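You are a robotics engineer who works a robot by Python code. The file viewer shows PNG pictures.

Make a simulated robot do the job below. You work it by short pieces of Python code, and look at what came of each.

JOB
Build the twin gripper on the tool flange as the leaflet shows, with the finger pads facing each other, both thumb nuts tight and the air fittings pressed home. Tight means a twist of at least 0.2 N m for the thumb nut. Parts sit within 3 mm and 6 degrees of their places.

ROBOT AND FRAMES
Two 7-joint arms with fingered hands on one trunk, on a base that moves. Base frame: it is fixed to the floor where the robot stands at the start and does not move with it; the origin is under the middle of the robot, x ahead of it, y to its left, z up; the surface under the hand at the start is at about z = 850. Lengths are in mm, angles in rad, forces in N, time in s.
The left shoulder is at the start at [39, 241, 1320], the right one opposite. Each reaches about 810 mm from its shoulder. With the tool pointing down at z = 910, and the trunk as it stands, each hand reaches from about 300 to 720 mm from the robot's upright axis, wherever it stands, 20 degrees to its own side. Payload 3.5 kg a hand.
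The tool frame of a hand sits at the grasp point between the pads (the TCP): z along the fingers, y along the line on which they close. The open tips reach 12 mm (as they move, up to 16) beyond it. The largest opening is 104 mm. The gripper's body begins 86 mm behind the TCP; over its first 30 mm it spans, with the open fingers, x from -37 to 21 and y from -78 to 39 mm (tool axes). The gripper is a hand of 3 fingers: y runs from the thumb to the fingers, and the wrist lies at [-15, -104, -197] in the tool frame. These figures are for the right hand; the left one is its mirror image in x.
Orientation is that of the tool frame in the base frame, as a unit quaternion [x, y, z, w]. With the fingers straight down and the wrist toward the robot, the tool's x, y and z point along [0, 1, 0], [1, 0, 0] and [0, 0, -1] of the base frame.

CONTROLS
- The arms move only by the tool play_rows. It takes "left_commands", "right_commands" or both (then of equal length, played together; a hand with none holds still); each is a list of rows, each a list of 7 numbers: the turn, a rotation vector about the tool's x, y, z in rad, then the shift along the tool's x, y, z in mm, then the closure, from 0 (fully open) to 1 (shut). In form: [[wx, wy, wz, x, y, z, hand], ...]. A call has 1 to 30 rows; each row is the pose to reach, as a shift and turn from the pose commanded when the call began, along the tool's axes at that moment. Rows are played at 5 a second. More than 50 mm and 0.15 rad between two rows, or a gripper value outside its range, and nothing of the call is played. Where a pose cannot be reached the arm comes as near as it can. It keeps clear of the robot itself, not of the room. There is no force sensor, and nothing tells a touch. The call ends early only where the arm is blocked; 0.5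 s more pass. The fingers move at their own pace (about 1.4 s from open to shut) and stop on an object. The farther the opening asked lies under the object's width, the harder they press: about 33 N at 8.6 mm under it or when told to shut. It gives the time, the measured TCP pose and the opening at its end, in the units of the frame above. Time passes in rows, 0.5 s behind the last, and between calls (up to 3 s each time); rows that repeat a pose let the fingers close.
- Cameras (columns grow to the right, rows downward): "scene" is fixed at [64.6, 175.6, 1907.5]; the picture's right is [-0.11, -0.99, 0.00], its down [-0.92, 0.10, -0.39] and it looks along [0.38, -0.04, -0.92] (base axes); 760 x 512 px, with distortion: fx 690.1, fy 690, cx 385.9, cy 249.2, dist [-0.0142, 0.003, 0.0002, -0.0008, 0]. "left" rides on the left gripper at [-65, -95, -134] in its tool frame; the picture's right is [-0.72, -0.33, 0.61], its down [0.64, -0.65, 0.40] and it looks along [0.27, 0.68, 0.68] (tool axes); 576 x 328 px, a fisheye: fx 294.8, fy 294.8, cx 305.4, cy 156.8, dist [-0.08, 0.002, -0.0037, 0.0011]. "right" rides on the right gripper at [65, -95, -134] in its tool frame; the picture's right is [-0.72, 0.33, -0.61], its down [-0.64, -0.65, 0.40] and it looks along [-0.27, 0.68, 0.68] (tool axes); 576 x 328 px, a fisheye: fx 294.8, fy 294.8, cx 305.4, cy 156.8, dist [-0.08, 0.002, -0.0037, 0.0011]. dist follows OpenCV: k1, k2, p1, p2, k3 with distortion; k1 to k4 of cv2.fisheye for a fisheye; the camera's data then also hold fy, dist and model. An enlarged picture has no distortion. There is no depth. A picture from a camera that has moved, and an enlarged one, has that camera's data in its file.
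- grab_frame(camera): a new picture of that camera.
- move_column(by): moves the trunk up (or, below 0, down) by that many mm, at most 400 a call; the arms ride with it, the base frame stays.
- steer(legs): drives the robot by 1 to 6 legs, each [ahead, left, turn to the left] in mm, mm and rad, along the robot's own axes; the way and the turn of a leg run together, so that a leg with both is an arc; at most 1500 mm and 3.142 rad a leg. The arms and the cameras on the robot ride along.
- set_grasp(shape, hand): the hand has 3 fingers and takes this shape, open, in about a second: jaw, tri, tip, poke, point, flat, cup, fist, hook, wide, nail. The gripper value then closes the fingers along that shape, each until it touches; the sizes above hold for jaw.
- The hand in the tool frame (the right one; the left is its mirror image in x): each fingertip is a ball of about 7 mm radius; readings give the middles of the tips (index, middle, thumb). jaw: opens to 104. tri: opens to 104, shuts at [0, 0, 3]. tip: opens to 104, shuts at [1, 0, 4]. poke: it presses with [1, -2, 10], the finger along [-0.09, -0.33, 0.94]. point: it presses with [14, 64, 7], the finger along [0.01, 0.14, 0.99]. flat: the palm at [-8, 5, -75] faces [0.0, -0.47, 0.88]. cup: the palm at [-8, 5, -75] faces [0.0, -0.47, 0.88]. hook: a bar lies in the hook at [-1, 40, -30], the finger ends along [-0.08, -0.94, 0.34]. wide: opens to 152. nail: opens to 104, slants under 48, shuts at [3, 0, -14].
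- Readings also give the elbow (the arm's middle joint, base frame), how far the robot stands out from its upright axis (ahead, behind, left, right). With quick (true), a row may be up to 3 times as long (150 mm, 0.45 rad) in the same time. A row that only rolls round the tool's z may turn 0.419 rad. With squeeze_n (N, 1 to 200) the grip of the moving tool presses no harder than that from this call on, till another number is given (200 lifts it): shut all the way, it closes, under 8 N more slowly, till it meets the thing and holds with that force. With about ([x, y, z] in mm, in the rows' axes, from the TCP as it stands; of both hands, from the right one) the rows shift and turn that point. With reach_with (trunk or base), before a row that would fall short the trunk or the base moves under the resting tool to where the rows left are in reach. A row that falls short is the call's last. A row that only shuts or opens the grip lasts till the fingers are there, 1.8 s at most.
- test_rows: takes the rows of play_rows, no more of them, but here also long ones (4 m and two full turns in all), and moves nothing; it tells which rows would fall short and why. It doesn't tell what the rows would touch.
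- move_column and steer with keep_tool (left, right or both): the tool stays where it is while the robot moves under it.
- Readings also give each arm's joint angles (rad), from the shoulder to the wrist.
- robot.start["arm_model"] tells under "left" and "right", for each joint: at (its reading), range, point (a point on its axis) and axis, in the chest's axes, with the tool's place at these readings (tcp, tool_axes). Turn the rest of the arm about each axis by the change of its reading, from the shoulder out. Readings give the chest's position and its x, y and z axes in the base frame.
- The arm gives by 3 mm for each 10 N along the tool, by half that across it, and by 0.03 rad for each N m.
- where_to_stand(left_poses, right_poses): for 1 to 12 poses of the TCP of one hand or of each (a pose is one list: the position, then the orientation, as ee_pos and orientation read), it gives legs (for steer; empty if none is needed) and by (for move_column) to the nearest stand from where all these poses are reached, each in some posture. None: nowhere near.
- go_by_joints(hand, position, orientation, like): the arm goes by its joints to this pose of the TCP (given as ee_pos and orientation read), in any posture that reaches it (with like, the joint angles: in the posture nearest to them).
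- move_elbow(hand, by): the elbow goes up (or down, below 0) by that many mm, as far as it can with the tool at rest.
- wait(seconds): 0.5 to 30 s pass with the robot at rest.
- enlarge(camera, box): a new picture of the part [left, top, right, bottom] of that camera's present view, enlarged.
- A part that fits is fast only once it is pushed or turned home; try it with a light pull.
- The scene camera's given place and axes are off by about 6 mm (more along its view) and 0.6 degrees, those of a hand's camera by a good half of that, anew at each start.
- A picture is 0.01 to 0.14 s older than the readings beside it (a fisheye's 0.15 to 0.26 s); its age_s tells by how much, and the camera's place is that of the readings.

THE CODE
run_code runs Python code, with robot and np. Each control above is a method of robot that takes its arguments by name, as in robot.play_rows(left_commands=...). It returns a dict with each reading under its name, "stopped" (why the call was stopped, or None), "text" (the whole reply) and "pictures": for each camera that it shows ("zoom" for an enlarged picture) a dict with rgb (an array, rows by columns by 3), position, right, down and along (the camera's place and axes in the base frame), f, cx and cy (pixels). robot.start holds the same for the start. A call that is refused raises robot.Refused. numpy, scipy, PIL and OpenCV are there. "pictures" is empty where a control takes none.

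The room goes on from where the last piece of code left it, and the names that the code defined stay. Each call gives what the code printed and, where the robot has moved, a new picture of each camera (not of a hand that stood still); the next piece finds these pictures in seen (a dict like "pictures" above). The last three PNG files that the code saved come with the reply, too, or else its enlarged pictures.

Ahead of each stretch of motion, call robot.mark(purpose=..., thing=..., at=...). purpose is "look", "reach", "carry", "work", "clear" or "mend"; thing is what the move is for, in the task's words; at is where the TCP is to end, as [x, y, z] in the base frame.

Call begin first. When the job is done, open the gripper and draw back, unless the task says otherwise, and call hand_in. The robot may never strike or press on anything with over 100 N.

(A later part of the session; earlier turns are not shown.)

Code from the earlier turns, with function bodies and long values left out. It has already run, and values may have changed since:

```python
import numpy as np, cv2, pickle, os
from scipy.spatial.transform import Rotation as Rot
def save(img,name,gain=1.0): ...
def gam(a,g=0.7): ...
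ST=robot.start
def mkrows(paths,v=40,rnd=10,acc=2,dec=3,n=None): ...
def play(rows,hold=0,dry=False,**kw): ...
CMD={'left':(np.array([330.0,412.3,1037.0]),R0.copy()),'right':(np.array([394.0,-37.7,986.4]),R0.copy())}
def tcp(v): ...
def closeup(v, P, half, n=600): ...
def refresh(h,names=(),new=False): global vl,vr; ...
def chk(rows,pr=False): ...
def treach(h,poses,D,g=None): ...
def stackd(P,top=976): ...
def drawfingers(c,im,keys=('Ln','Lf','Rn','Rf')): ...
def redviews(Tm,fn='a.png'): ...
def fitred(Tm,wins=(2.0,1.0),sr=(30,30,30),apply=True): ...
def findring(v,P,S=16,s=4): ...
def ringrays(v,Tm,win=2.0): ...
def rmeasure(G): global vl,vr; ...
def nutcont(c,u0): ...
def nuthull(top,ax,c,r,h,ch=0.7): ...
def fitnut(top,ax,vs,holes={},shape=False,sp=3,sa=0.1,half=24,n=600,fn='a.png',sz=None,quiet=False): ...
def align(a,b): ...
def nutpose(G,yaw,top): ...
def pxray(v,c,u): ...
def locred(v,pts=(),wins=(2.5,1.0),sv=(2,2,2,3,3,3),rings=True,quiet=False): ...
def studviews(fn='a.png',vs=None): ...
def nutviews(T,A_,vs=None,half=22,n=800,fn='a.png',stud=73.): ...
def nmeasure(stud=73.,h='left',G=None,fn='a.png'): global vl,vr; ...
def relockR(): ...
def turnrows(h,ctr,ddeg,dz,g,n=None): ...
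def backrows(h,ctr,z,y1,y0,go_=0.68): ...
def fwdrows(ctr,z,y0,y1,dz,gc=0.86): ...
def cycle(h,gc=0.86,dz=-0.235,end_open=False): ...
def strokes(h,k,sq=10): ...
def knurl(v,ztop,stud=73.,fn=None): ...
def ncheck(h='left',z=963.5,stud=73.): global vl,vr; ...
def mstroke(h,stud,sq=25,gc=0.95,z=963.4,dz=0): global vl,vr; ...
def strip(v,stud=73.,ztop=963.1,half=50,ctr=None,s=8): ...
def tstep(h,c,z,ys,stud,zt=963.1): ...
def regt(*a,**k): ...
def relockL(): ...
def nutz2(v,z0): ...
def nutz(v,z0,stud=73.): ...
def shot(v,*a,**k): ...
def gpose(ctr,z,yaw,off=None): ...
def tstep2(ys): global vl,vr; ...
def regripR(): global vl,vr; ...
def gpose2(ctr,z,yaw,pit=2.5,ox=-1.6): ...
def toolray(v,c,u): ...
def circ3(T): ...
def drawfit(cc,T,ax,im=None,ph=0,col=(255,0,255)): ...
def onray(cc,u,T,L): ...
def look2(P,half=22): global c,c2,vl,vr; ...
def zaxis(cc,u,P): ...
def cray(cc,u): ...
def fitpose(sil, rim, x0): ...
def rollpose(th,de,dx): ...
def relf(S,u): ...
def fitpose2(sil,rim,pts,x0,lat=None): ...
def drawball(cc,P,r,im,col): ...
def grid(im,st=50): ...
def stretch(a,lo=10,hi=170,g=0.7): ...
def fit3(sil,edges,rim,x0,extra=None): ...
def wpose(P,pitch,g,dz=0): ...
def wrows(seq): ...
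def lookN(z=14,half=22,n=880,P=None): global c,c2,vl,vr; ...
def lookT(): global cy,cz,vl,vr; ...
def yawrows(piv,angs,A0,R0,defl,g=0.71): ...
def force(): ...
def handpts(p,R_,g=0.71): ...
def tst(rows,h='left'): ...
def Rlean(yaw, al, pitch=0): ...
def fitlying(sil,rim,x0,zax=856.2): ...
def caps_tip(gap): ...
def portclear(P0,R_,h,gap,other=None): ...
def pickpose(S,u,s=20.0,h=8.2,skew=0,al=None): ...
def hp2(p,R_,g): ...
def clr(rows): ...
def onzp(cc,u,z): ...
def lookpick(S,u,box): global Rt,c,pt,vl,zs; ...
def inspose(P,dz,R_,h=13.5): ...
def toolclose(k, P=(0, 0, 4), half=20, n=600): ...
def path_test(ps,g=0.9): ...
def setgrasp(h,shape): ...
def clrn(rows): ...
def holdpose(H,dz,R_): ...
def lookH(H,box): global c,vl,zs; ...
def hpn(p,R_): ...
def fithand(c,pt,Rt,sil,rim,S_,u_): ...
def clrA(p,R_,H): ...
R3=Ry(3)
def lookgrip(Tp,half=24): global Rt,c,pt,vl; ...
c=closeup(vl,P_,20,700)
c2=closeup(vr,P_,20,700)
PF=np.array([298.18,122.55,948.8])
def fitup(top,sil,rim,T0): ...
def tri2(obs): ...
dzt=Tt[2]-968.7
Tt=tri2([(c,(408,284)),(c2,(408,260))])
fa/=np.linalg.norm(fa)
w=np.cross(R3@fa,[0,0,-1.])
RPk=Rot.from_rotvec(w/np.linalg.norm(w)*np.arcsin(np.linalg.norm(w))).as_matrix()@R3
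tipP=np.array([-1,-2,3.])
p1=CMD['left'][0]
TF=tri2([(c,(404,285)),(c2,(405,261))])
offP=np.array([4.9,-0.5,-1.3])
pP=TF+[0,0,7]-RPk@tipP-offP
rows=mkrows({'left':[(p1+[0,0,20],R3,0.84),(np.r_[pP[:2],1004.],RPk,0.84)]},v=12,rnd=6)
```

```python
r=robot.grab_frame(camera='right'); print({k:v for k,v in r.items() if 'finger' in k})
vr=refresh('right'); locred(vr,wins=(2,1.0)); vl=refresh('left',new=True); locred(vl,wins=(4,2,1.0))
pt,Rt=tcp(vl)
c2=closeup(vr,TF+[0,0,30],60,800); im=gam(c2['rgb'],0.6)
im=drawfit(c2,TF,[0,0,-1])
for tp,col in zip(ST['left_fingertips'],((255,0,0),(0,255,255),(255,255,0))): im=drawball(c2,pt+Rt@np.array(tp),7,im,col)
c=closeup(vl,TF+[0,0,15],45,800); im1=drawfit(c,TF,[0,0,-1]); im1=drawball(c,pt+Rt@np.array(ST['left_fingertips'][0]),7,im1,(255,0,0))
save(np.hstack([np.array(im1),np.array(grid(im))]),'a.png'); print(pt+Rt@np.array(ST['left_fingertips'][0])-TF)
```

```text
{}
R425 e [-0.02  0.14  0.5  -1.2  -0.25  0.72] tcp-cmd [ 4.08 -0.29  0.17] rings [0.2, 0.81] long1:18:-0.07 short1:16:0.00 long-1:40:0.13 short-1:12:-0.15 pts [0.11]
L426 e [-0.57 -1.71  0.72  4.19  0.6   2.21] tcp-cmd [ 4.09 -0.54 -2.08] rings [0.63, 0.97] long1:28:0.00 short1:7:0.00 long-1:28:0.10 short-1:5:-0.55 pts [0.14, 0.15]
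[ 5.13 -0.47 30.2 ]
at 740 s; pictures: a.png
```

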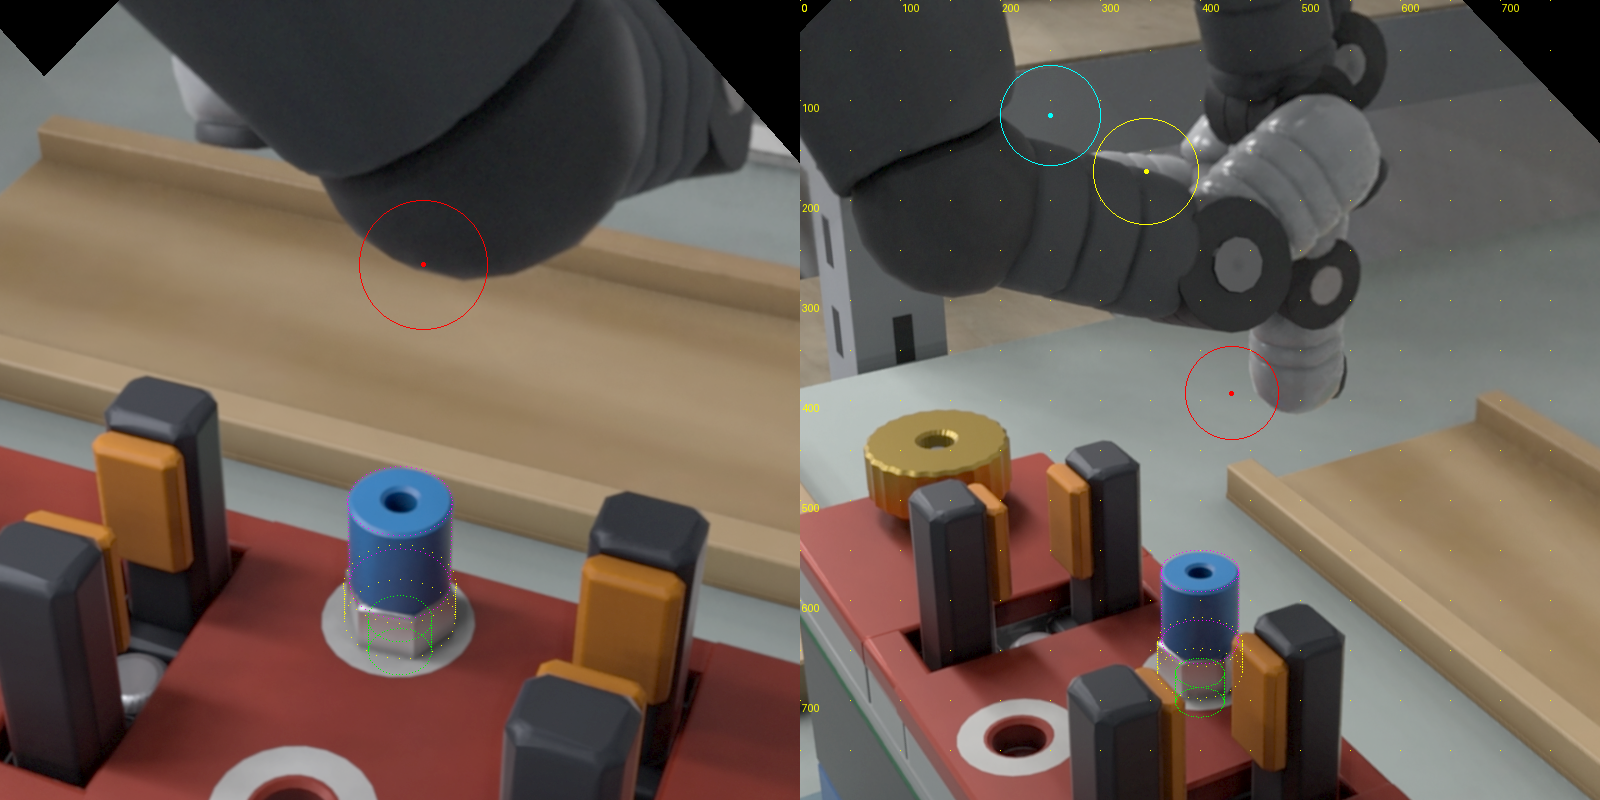

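```python
t_=robot.test_rows(left_commands=[[0,0,0,0,0,0,0.0]]); print(t_['text'][:600]); print([k for k in t_.keys()])
r=robot.wait(seconds=0.5)
for k_,v_ in r.items():
    if k_ not in('pictures','text'): ST[k_]=v_
print(r['text'][:1500])
```

```text
every row is in reach
left fingertips at the last pose, as now bent (base frame): [[305.0, 122.0, 999.0], [282.0, 136.0, 1041.0], [288.0, 117.0, 1039.0]]
['stopped', 'text', 'every row is in reach', 'left fingertips at the last pose, as now bent (base frame)', 'pictures']
time: 740.7
left_ee_pos: [299.1, 124.4, 1000.1]
left_orientation: [0.68, 0.712, 0.091, 0.149]
left_finger_gap: 0.0
left_shape: poke
left_fingertips: [[-1.6, -0.6, 2.4], [8.9, -2.7, -46.3], [-6.6, -2.3, -40.8]]
left_joint angles: [1.007, 0.496, -1.002, 2.101, 0.176, -1.602, 1.171]
left_elbow: [47.9, 392.4, 1043.6]
right_ee_pos: [325.1, 4.5, 999.2]
right_orientation: [0.257, 0.958, 0.124, 0.033]
right_finger_gap: 31.0
right_shape: tri
right_fingertips: [[7.5, 23.5, 4.7], [-8.5, 22.9, 4.3], [-0.2, -24.6, 3.4]]
right_joint angles: [2.217, 0.262, -2.566, 1.588, 0.899, 0.206, 1.185]
right_elbow: [92.3, -277.6, 1336.4]
trunk travel left (down, up): [-304.0, 450.0]
robot x, y, heading: [-241.5, 27.6, -0.0]
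stands out: [606.0, 240.0, 433.0, 374.0]
chest position: [-196.6, 30.1, 1210.3]
chest axes: [[0.9923, -0.002, -0.1238], [0.0021, 1.0, 0.0], [0.1238, -0.0003, 0.9923]]
at 741 s; pictures: scene
```

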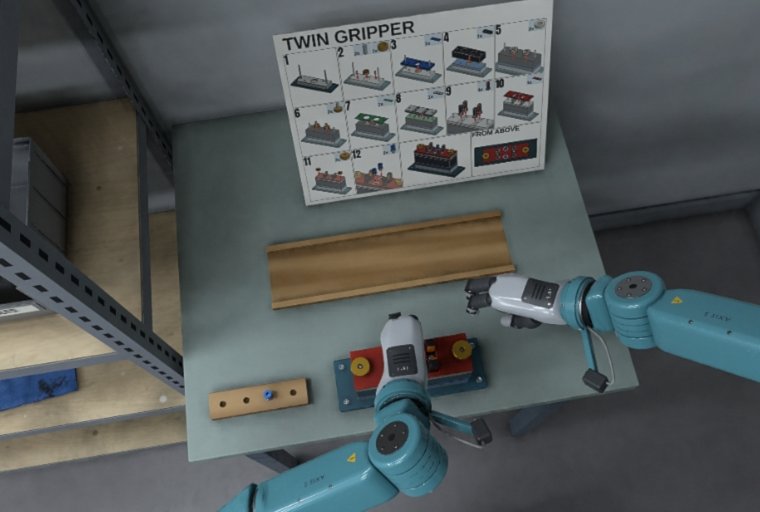

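```python
def lookpoke(Tp,half=30,dz=8):
    global vl,vr,c,c2,pt,Rt,tip
    vr=refresh('right'); locred(vr,wins=(2,1.0),quiet=True); vl=refresh('left'); locred(vl,wins=(4,2,1.0))
    pt,Rt=tcp(vl); tip=pt+Rt@np.array(ST['left_fingertips'][0])
    c2=closeup(vr,Tp+[0,0,dz],half,800); c=closeup(vl,Tp+[0,0,dz],half,800)
    ims=[]
    for cc in (c,c2):
        im=drawfit(cc,Tp,[0,0,-1]); im=drawball(cc,tip,7,im,(255,0,0)); ims.append(np.array(im))
    save(np.hstack(ims),'a.png'); print('tip-top',tip-Tp,'force',force())
lookpoke(TF,36,14)
```

```text
L428 e [-0.67 -1.33  0.72  2.22  0.29  1.35] tcp-cmd [ 4.22 -0.31 -2.19] rings [0.61, 0.9] long1:28:0.05 short1:7:0.00 long-1:28:0.05 short-1:4:-0.10 pts [0.08, 0.11]
tip-top [ 0.47 -0.26 30.71] force [-8.  3. -9.]
at 741 s; pictures: a.png
```

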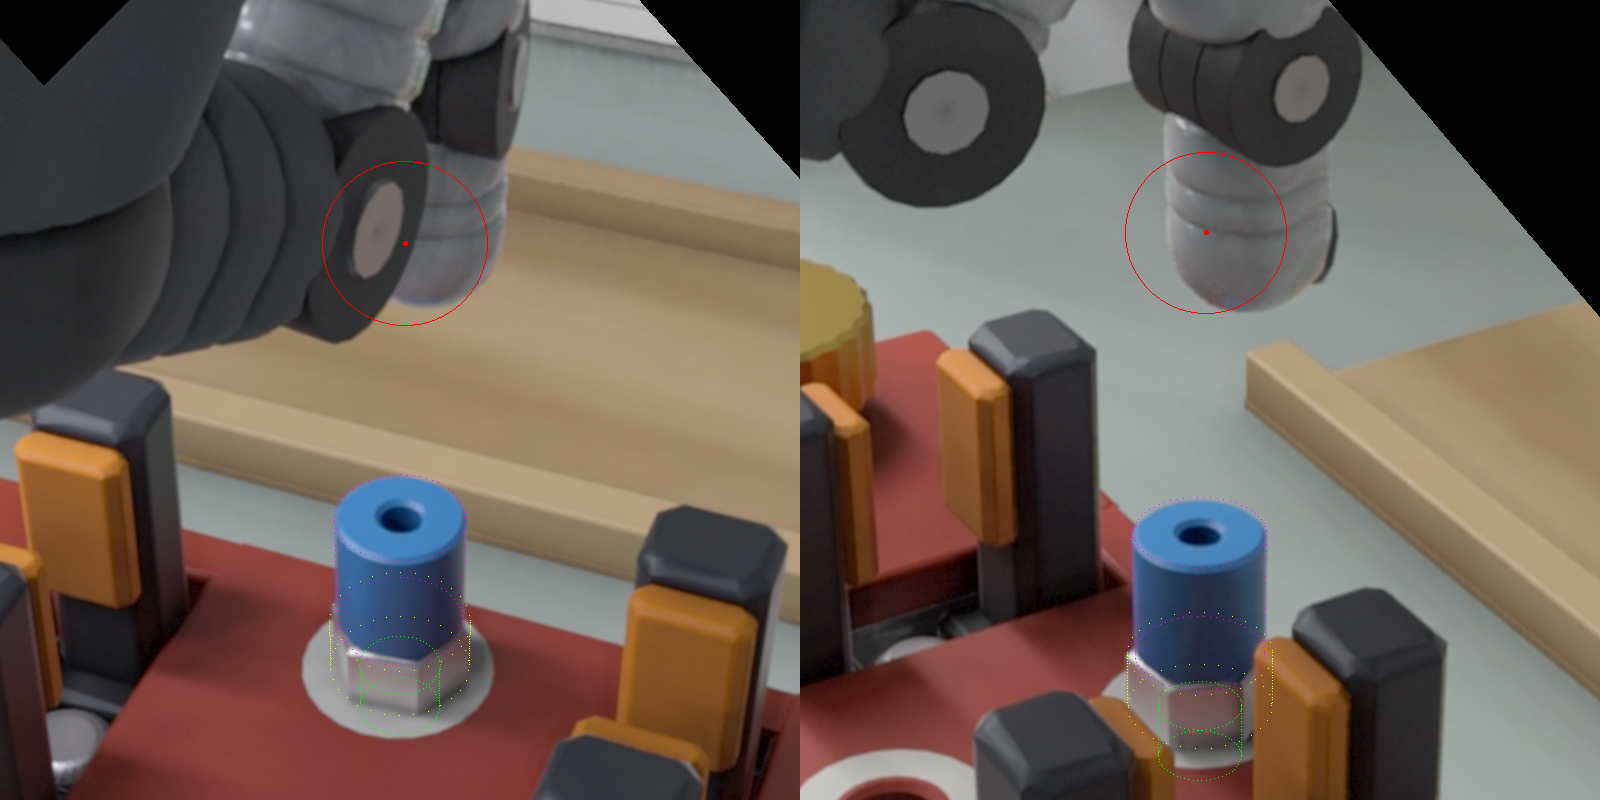

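```python
tv=tri2([(c,(426,223)),(c2,(449,232))]); print(tv-TF, Rt.T@(tv-pt))
for cc,px in ((c,(426,223)),(c2,(449,232))):
    o,d=cray(cc,px); print(np.linalg.norm(np.cross(tv-o,d)).round(2), zaxis(cc,px,TF))
```

```text
[ 4.73 -0.33 30.06] [-1.75  3.19  4.45]
0.17 [ 0.88 -2.01 33.04]
0.17 [ 3.77 -2.   30.83]
at 741 s; pictures: none, as the robot has not moved
```

```python
t_=robot.test_rows(left_commands=[[0,0,0,0,0,0,0.0]]); print(t_['text'][:600])
lookpoke(TF,36,14)
```

```text
every row is in reach
left fingertips at the last pose, as now bent (base frame): [[301.0, 122.0, 999.0], [280.0, 136.0, 1044.0], [284.0, 120.0, 1040.0]]
L430 e [-0.69 -1.76  0.75  4.22  0.43  2.3 ] tcp-cmd [ 4.13 -0.41 -2.05] rings [0.64, 0.92] long1:28:0.00 short1:7:0.05 long-1:28:0.10 short-1:5:-0.60 pts [0.15, 0.16]
tip-top [ 0.37 -0.36 30.85] force [-8.  3. -9.]
at 741 s; pictures: scene, a.png
```

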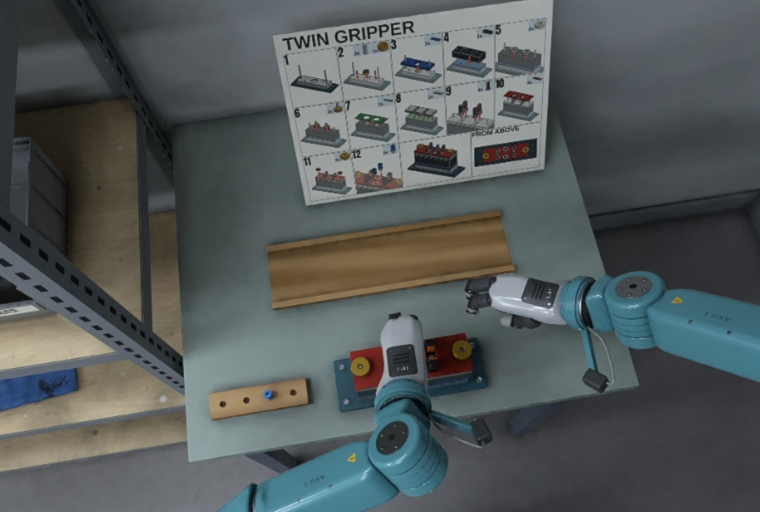

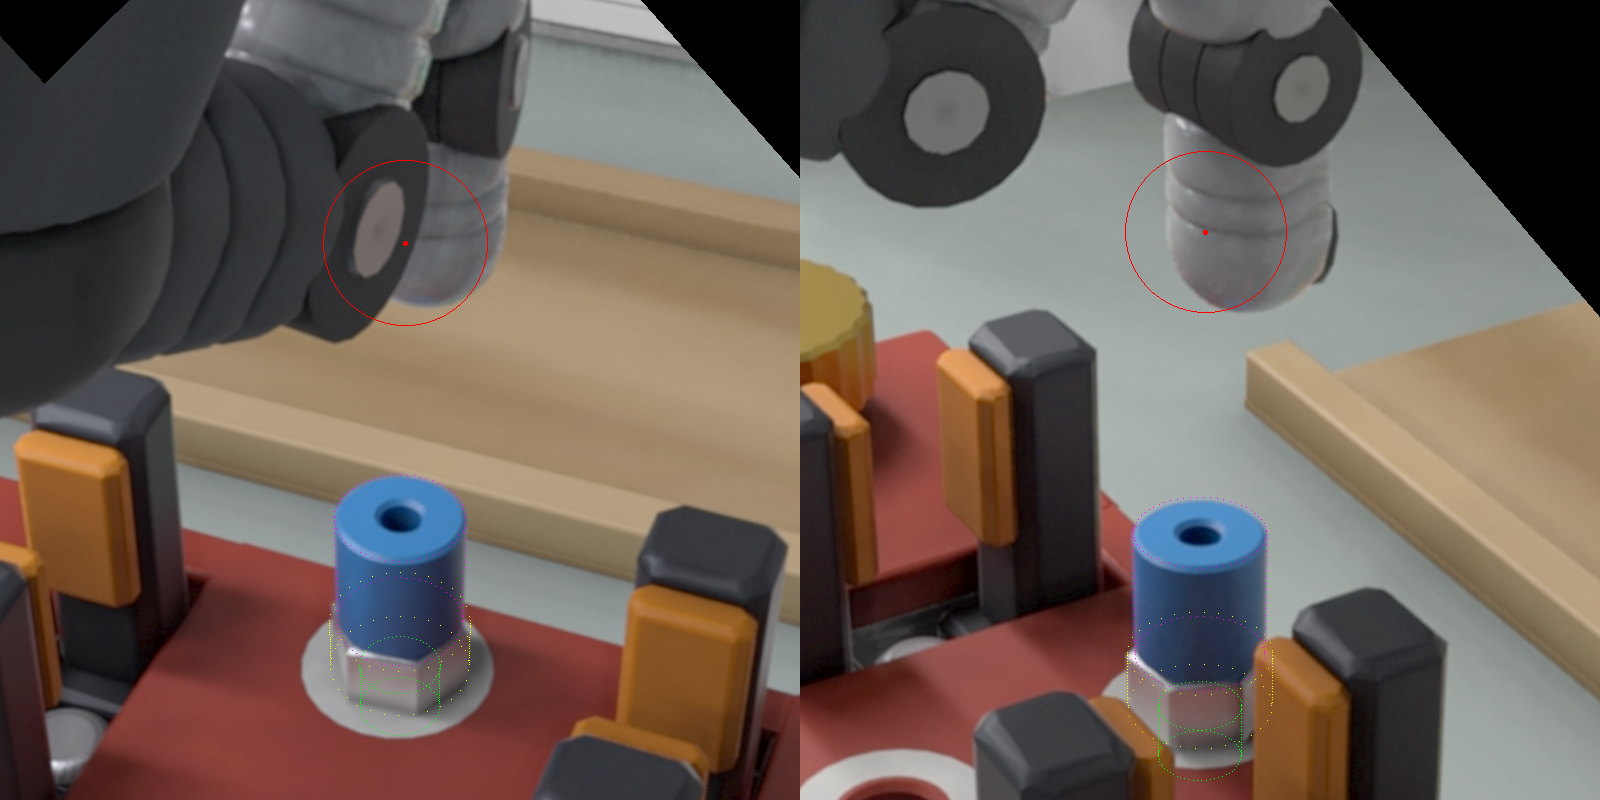

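```python
p1=CMD['left'][0]+[-1.5,0.3,-20.5]
rows=mkrows({'left':[(p1,RPk,0.0)]},v=8)
r=play(rows)
lookpoke(TF,24,2)
```

```text
t=742.0 left pos [300.3 124.8 981.1] err [ 7.39  0.16 -2.4 ] rot err mrad [ 1.63 -2.42 -6.02] yaw 3.9 gap 0.0 
   tips [[-3.2, 0.6, 2.7], [8.9, -2.7, -46.3], [-6.4, -2.6, -40.8]] elbow [38.6, 393.3, 1035.3] q [0.967, 0.503, -1.023, 2.087, 0.133, -1.56, 1.185] chest [-196.6, 30.2, 1210.3]
L432 e [ 0.04  0.    2.8  -1.03 -0.53  0.69] tcp-cmd [ 5.1  -0.51  0.11] rings [0.73, 1.0] long1:17:0.00 short1:7:-0.05 long-1:32:0.00 short-1:4:-0.02 pts [0.06, 0.03]
tip-top [ 1.12 -1.71 12.78] force [11.  4. -0.]
at 742 s; pictures: scene, left, a.png
```

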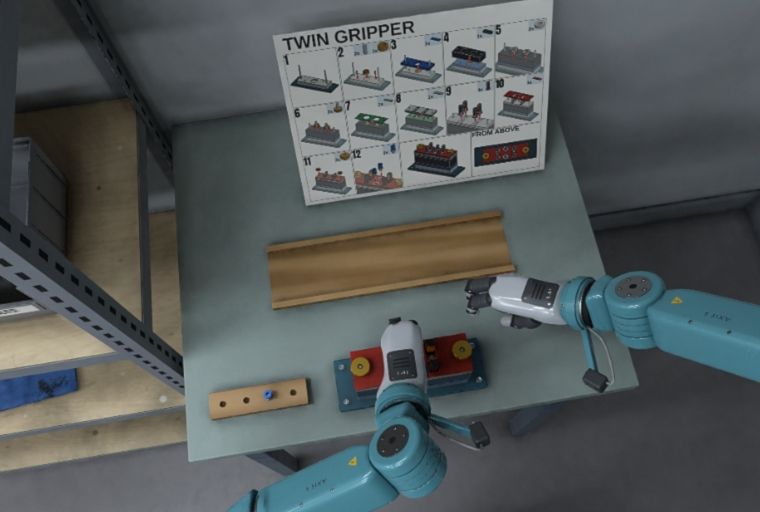

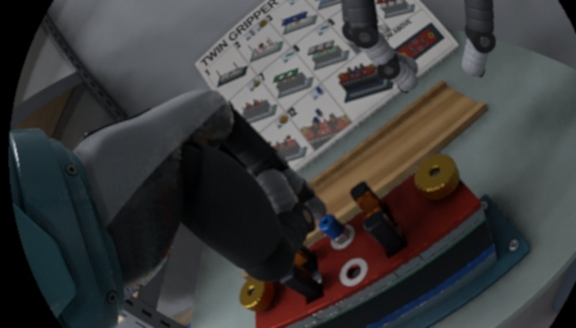

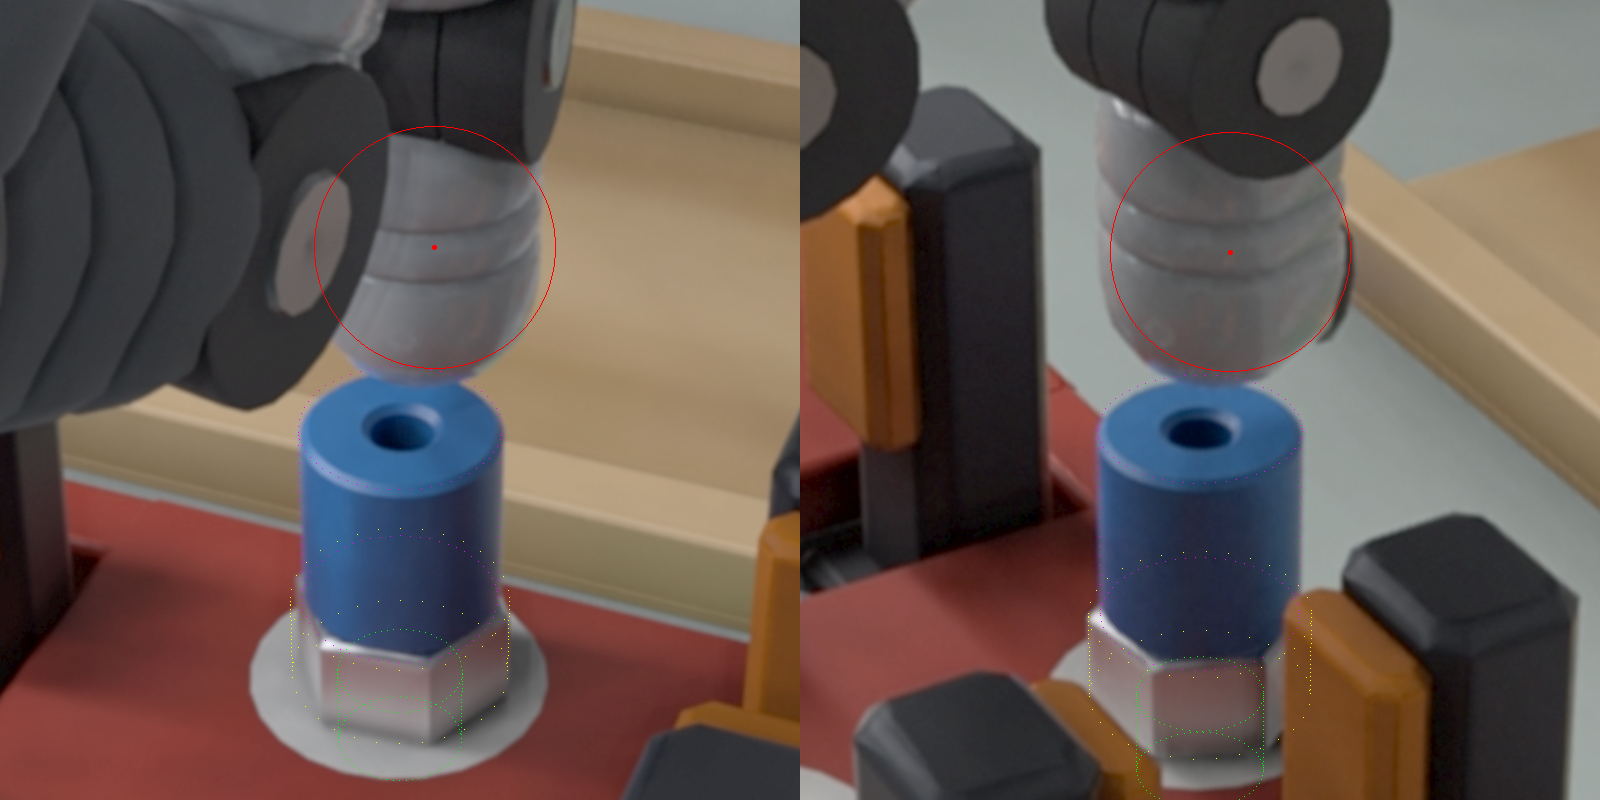

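```python
tv=tri2([(c,(423,268)),(c2,(421,268))]); print(tv-TF, Rt.T@(tv-pt))
print(tri2([(c,(401,427)),(c2,(401,427))])-PF)
import dis
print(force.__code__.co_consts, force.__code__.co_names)
```

```text
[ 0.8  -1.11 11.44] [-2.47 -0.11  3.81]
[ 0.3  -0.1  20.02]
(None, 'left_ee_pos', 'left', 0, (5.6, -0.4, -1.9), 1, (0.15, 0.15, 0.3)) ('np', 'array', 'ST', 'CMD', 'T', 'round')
at 742 s; pictures: none, as the robot has not moved
```

```python
robot.mark(purpose='work',thing='press air fitting B home in the far port',at=[298,124,976])
dirF=RPk@(fa*[.15,.15,.3]); print(dirF*30)
pc0=CMD['left'][0]+[-0.8,1.1,-4.8]
r=play({'left':[(pc0+[0,0,2],RPk,0.0),(pc0,RPk,0.0),(pc0+dirF*7,RPk,0.0),(pc0+dirF*13,RPk,0.0)]})
lookpoke(TF,24,2)
```

```text
[ 1.41 -0.31 -8.47]
t=743.1 left pos [296.3 124.1 976.8] err [ 3.58 -1.51  1.77] rot err mrad [ -2.11 -12.57  -7.68] yaw 3.9 gap 0.0 
   tips [[-2.0, 0.7, 3.5], [8.9, -2.7, -46.3], [-6.4, -2.6, -40.8]] elbow [39.1, 397.6, 1036.8] q [0.969, 0.518, -1.044, 2.091, 0.124, -1.543, 1.21] chest [-196.7, 29.1, 1208.7]
L434 e [ 1.53 -0.56  0.29 -1.2  -0.22  1.08] tcp-cmd [ 4.79 -1.06  2.56] rings [0.71, 1.0] long1:16:0.05 short1:7:0.00 long-1:34:0.05 short-1:4:0.05 pts [0.06, 0.05]
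tip-top [ 0.97 -0.17  5.96] force [-9. -8. 12.]
at 743 s; pictures: scene, left, a.png
```

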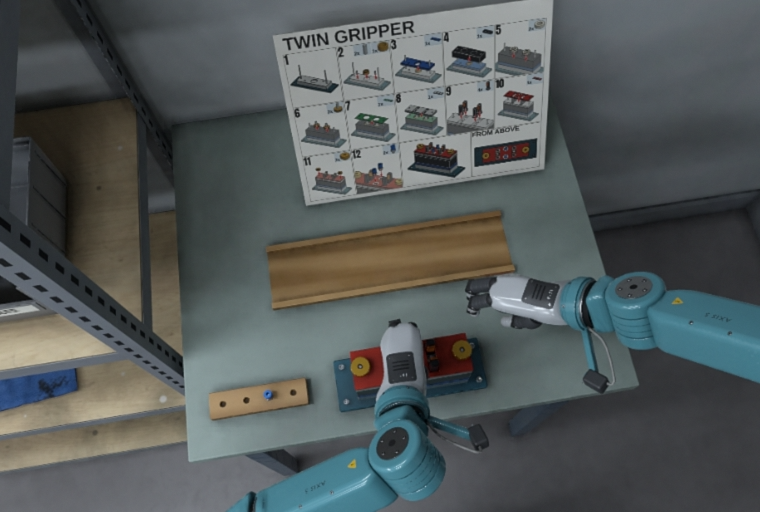

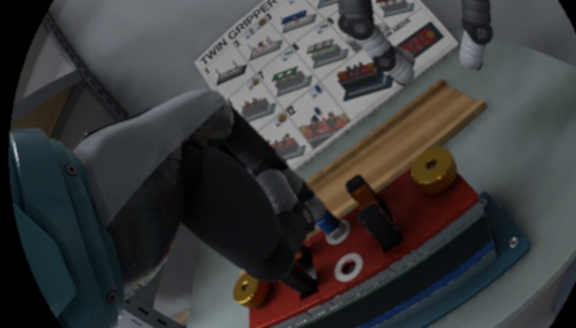

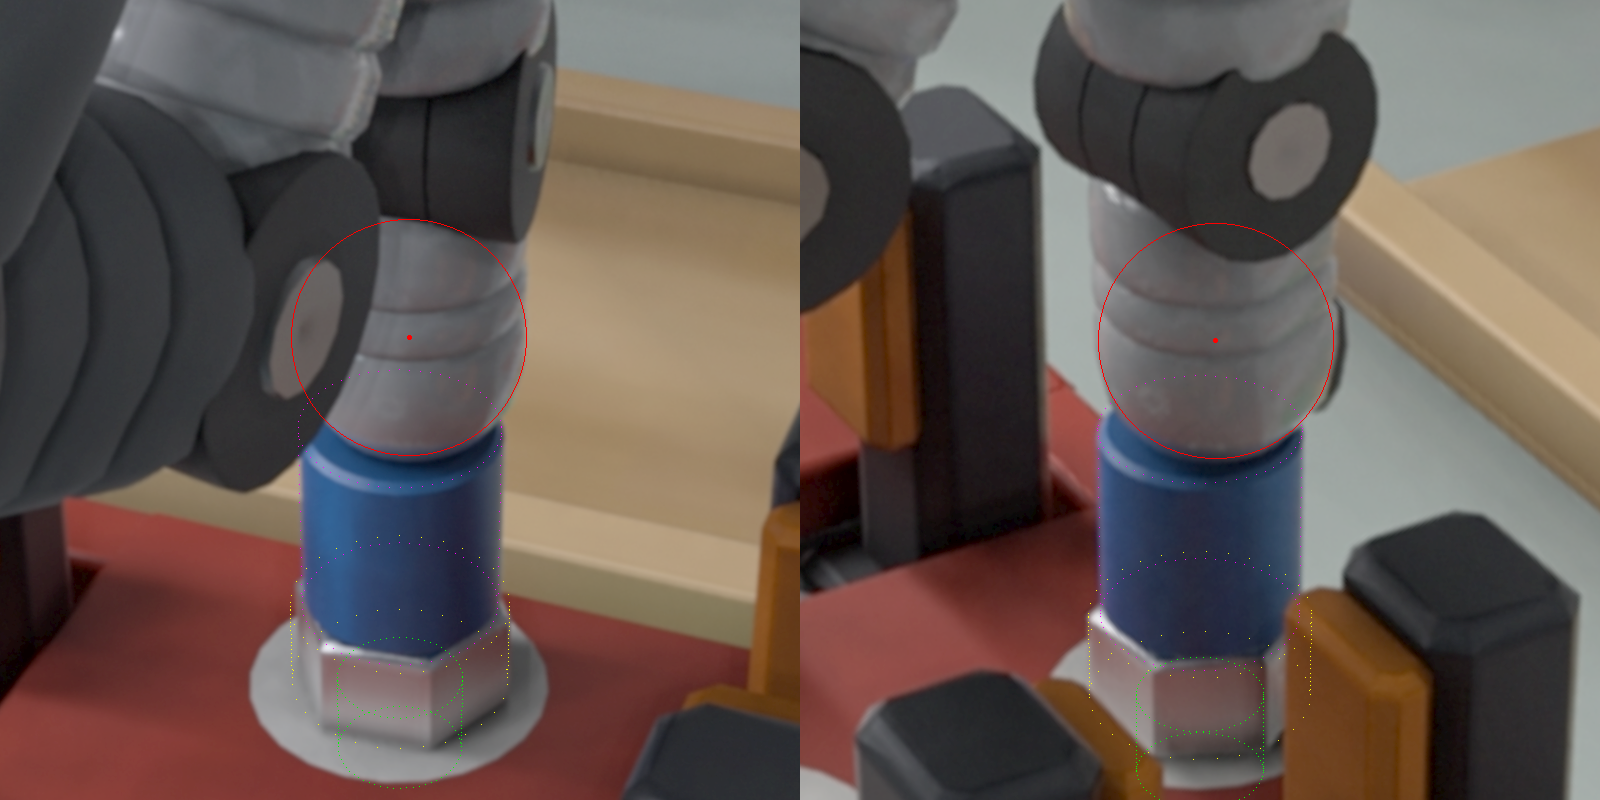

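```python
p1=CMD['left'][0]
r=play({'left':[(p1+np.array([-0.2,-0.4,-5.6])*k,RPk,0.0) for k in (0.35,0.7,1.0)]})
lookpoke(TF,24,2)
```

```text
t=744.1 left pos [298.1 124.2 976. ] err [ 5.58 -1.01  6.57] rot err mrad [ -3.69 -16.97  -6.32] yaw 3.9 gap 0.0 
   tips [[-1.5, 1.1, 3.9], [8.9, -2.7, -46.3], [-6.4, -2.6, -40.8]] elbow [38.5, 393.4, 1033.8] q [0.962, 0.518, -1.045, 2.091, 0.113, -1.536, 1.213] chest [-197.1, 29.3, 1208.7]
L436 e [-0.26 -0.07 -0.29 -1.28 -1.04  1.1 ] tcp-cmd [ 4.67 -0.67  6.74] rings [0.72, 0.98] long1:16:0.00 short1:7:0.00 long-1:34:0.00 short-1:4:0.10 pts [0.05, 0.03]
tip-top [1.16 0.32 4.27] force [ 9. -6. 32.]
at 744 s; pictures: scene, a.png
```

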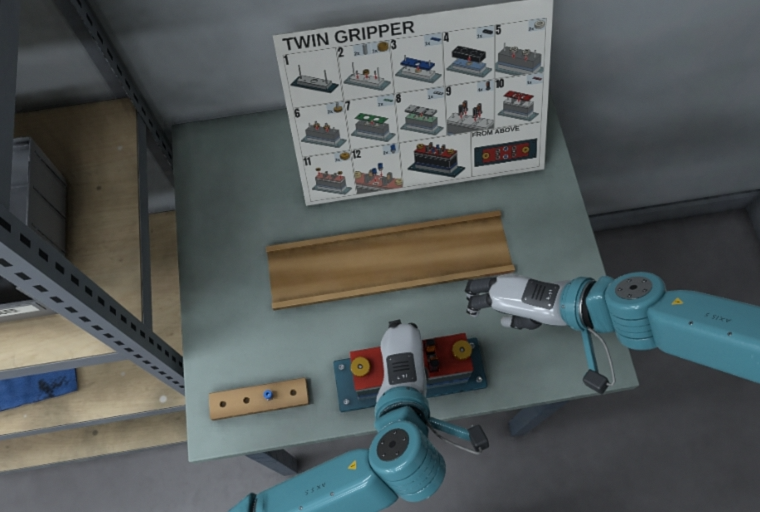

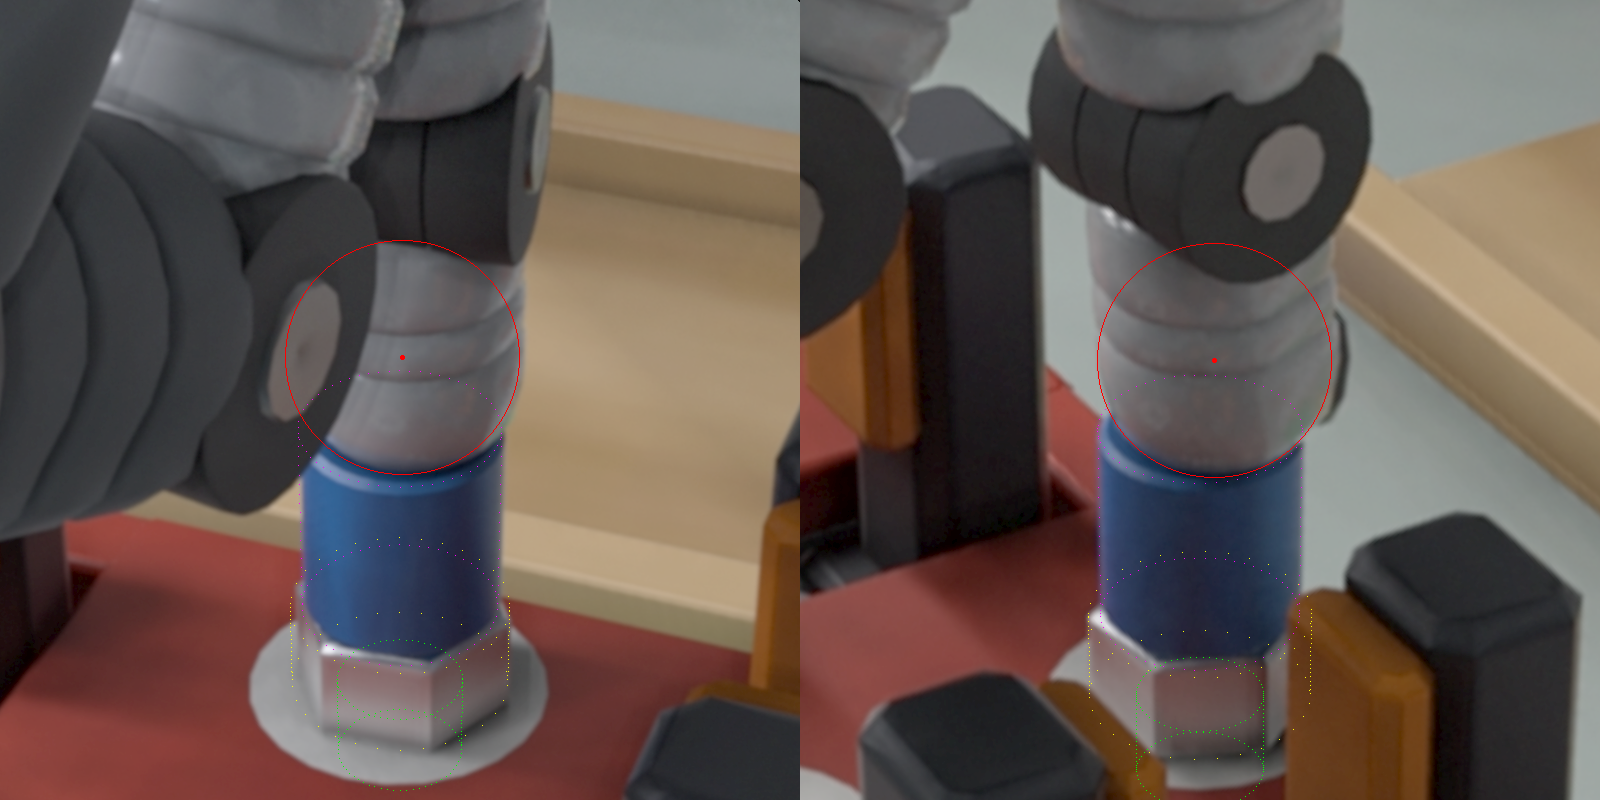

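```python
p1=CMD['left'][0]
r=play({'left':[(p1+np.array([-0.2,-0.2,-3.0])*k,RPk,0.0) for k in (0.5,1.0)]})
lookpoke(TF,24,2)
```

```text
t=744.7 left pos [297.7 124.1 975.8] err [ 5.38 -0.91  9.37] rot err mrad [ -6.63 -22.8   -5.13] yaw 3.9 gap 0.0 
   tips [[-1.5, 1.1, 3.9], [8.9, -2.7, -46.3], [-6.4, -2.6, -40.8]] elbow [37.6, 397.6, 1034.3] q [0.958, 0.518, -1.047, 2.091, 0.106, -1.534, 1.215] chest [-197.8, 30.7, 1209.4]
L438 e [ 1.25 -0.06  0.64 -0.68 -0.3   0.71] tcp-cmd [ 4.49 -0.63  9.62] rings [0.71, 1.0] long1:16:0.08 short1:7:0.00 long-1:34:0.05 short-1:4:0.10 pts [0.05, 0.04]
tip-top [0.79 0.15 4.16] force [10. -6. 42.]
at 745 s; pictures: scene, a.png
```

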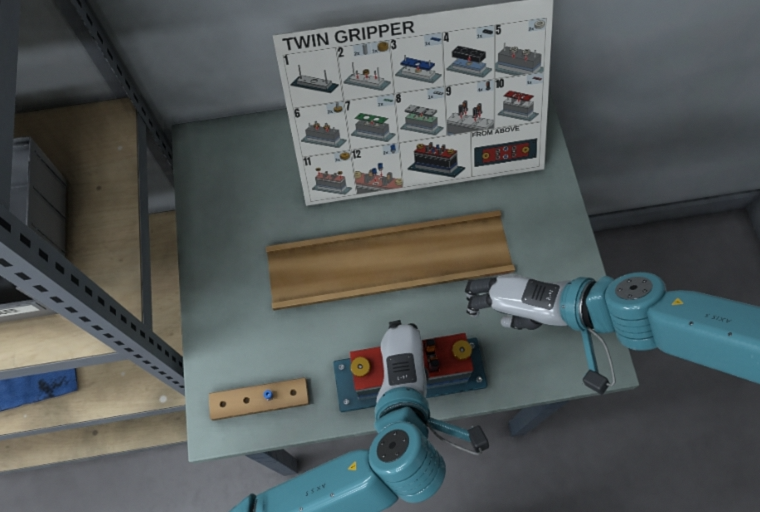

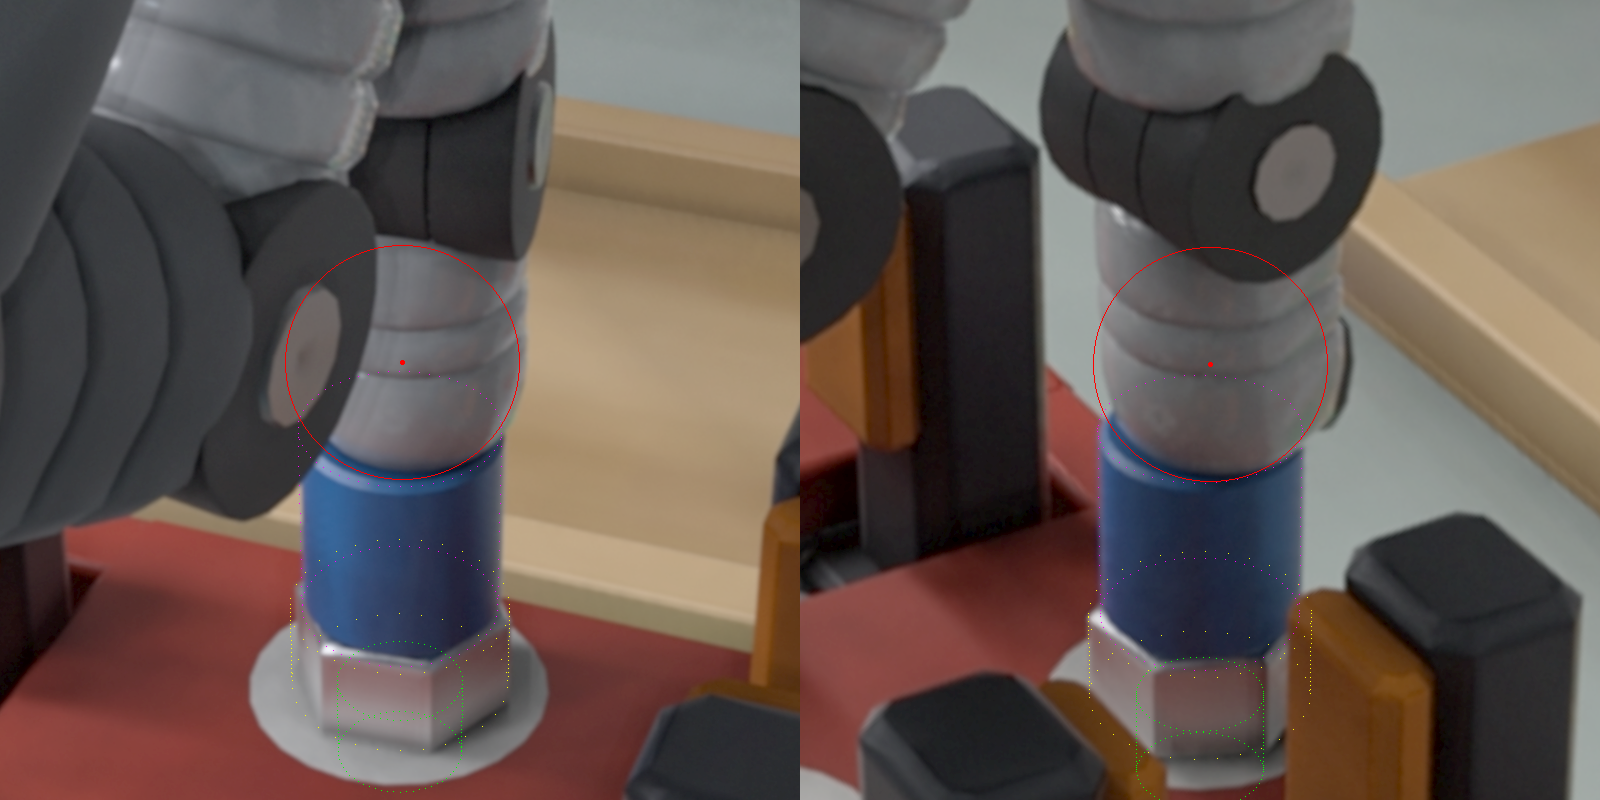

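```python
p1=CMD['left'][0]
robot.mark(purpose='reach',thing='air fitting B, to try it with a light pull',at=[296,123,966])
pG=np.array([291.7,123.65,966.9])
L_=[(pc0+[0,0,-6],RPk,0.0),(pc0+[0,0,1],RPk,0.0),(pc0+[0,0,7],RPk,0.0)]
from scipy.spatial.transform import Slerp
sl=Slerp([0,1],Rot.from_matrix([RPk,R3]))
for k in (0.3,0.65,1.0): L_.append(((pc0+[0,0,7])*(1-k)+np.r_[pG[:2],996.]*k,sl(k).as_matrix(),0.0))
r=play({'left':L_})
setgrasp('left','tri')
```

```text
t=746.3 left pos [297.1 124.1 994.6] err [ 5.4   0.45 -1.4 ] rot err mrad [ 0.07 -2.83 -5.66] yaw 3.0 gap 0.0 
   tips [[-1.5, 1.1, 3.9], [8.9, -2.7, -46.3], [-6.4, -2.6, -40.8]] elbow [79.1, 358.6, 1068.0] q [1.138, 0.375, -0.93, 1.864, 0.506, -1.789, 1.025] chest [-195.6, 29.1, 1209.3]
None [[-7.9, 57.5, 3.6], [9.3, 55.0, 3.3], [0.1, -56.9, 1.8]] 95.8
at 747 s; pictures: scene, left
```

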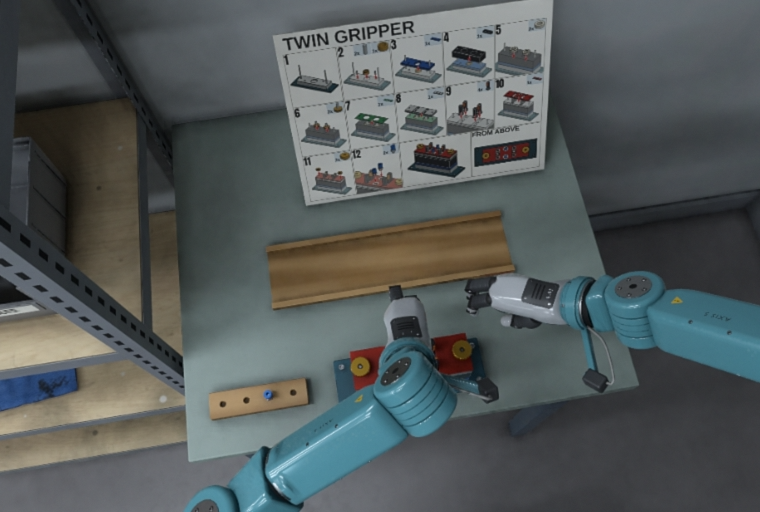

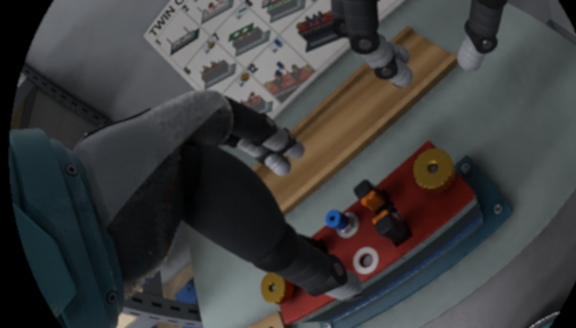

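```python
L_=[(np.r_[pG[:2],z_],R3,g_) for z_,g_ in ((993,0.16),(988,0.32),(982,0.48),(976,0.64),(970.5,0.76),(967.4,0.82))]
r=play({'left':L_})
look2(PF+[0,0,11],22); pt,Rt=tcp(vl); print(Rt.T@(TF-pt))
```

```text
t=749.0 left pos [296.8 123.4 965.6] err [ 5.1  -0.25 -1.8 ] rot err mrad [ 1.53 -4.21 -5.66] yaw 3.0 gap 21.0 
   tips [[-9.0, 16.4, 3.7], [9.4, 15.9, 4.1], [-0.4, -17.5, 2.0]] elbow [68.5, 365.5, 1056.8] q [1.091, 0.394, -0.974, 1.857, 0.469, -1.721, 1.049] chest [-195.8, 29.3, 1209.2]
L439 e [-0.46 -0.61  0.35 -0.66 -1.47  1.09] tcp-cmd [ 4.79 -0.52 -2.46] rings [0.5, 0.92] long1:20:-0.15 short1:9:0.05 long-1:39:0.00 short-1:9:0.00 pts [0.06]
R440 e [-0.13 -0.43  0.54 -1.53  0.4   4.61] tcp-cmd [ 4.3  -0.01 -0.05] rings [0.3, 0.74] long1:18:-0.10 short1:16:0.00 long-1:40:-0.05 short-1:6:-0.15 pts [0.19]
[-0.72  1.97 -3.82]
at 749 s; pictures: scene, left, a.png
```

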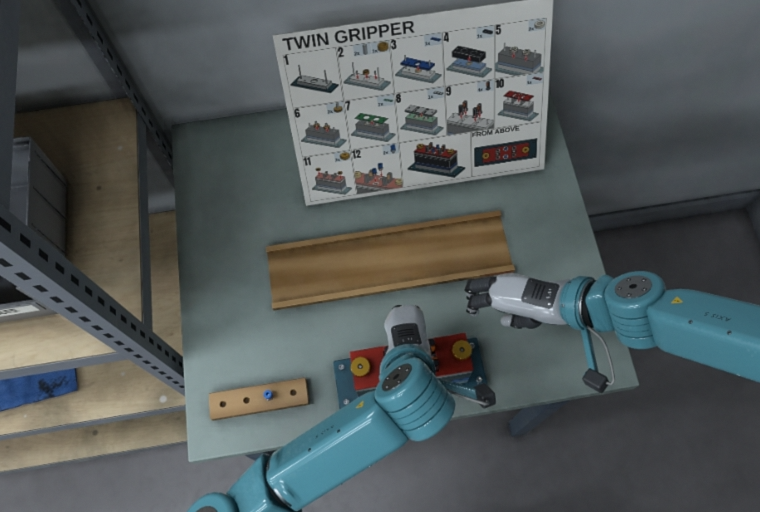

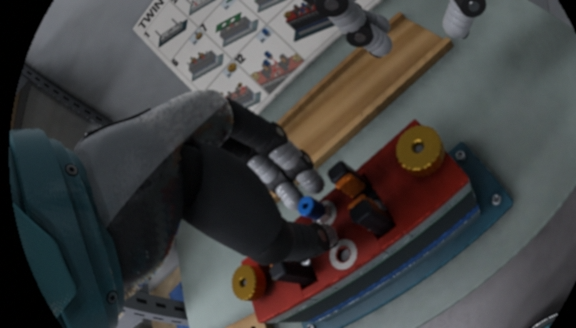

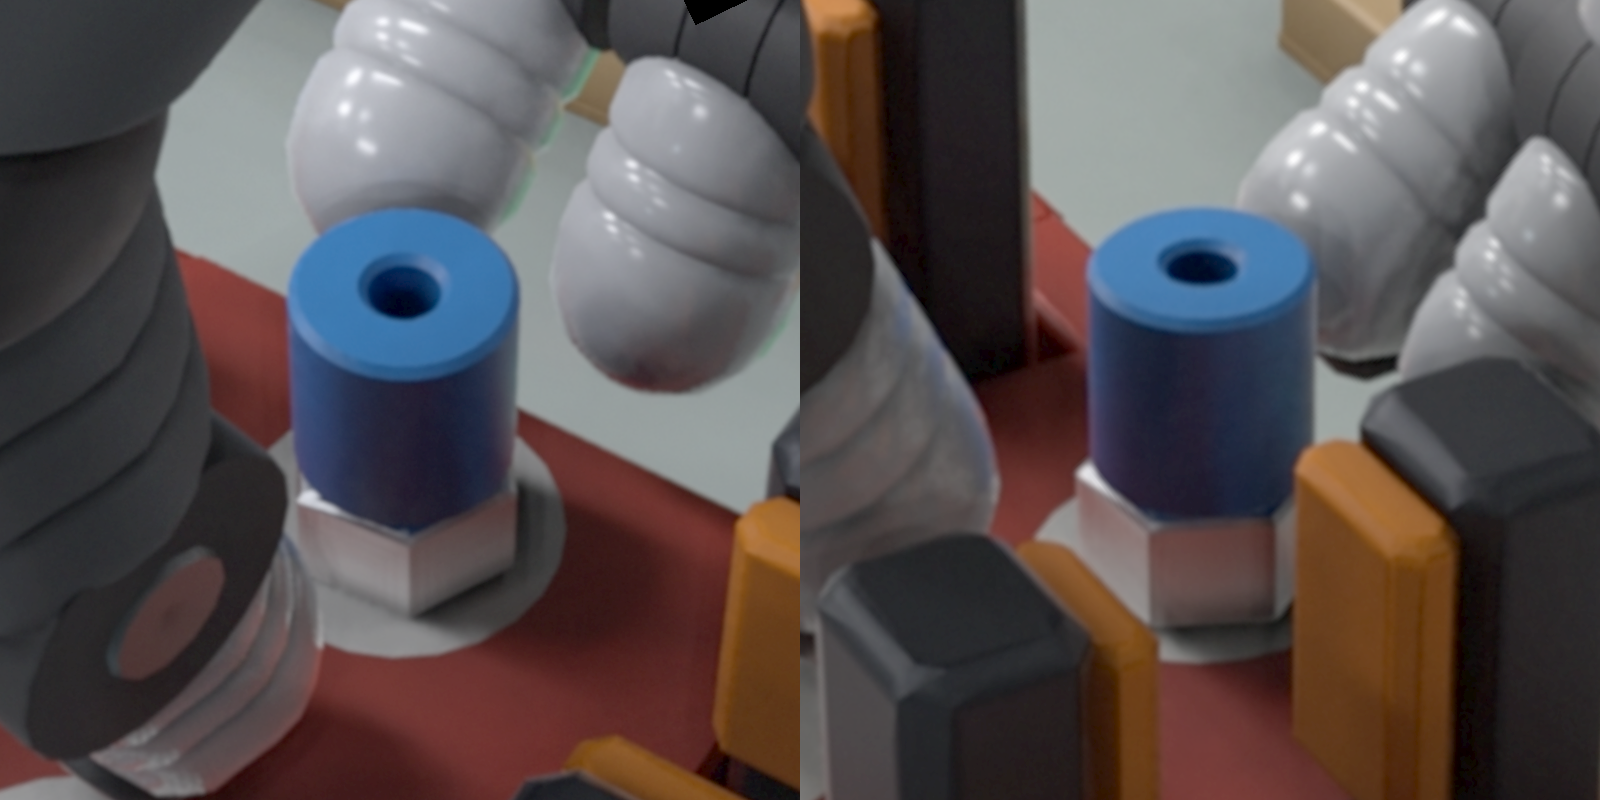

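```python
robot.mark(purpose='work',thing='light pull on air fitting B to test that it is home',at=[296.5,123,969])
p1=CMD['left'][0]+[0,-0.4,0]
r=play({'left':[(p1,R3,0.95)]},squeeze_n=7)
r=play({'left':[(p1+[0,0,2],R3,0.95),(p1+[0,0,4.2],R3,0.95)]})
look2(PF+[0,0,11],22)
```

```text
t=750.4 left pos [296.7 123.3 965.8] err [ 5.    0.05 -1.6 ] rot err mrad [ 1.53 -4.21 -5.66] yaw 3.0 gap 9.2 
   tips [[-7.6, 10.3, 3.6], [8.9, 9.4, 2.7], [0.2, -10.8, 2.1]] elbow [68.5, 365.5, 1056.8] q [1.091, 0.394, -0.974, 1.859, 0.469, -1.721, 1.049] chest [-195.8, 29.3, 1209.3]
t=751.3 left pos [296.8 123.3 968.9] err [ 5.1   0.05 -2.7 ] rot err mrad [ 0.15 -5.65 -7.11] yaw 3.0 gap 6.1 
   tips [[-9.1, 10.0, 4.4], [9.2, 8.2, 3.0], [-1.5, -10.1, 2.2]] elbow [74.5, 363.0, 1059.1] q [1.098, 0.391, -0.97, 1.859, 0.473, -1.73, 1.047] chest [-195.6, 29.5, 1209.3]
L441 e [-0.46 -0.74 -0.71  0.88 -0.44 -0.25] tcp-cmd [ 4.6  -0.05 -4.25] rings [0.47, 1.0] long1:17:-0.05 short1:9:0.05 long-1:40:0.10 short-1:9:0.10 pts [0.1]
R442 e [-0.7  -0.2   0.5  -1.86 -0.1   0.84] tcp-cmd [ 4.16 -0.12 -0.08] rings [0.21, 0.81] long1:14:-0.02 short1:16:0.00 long-1:40:0.18 short-1:9:-0.10 pts [0.05]
at 751 s; pictures: scene, left, a.png
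```

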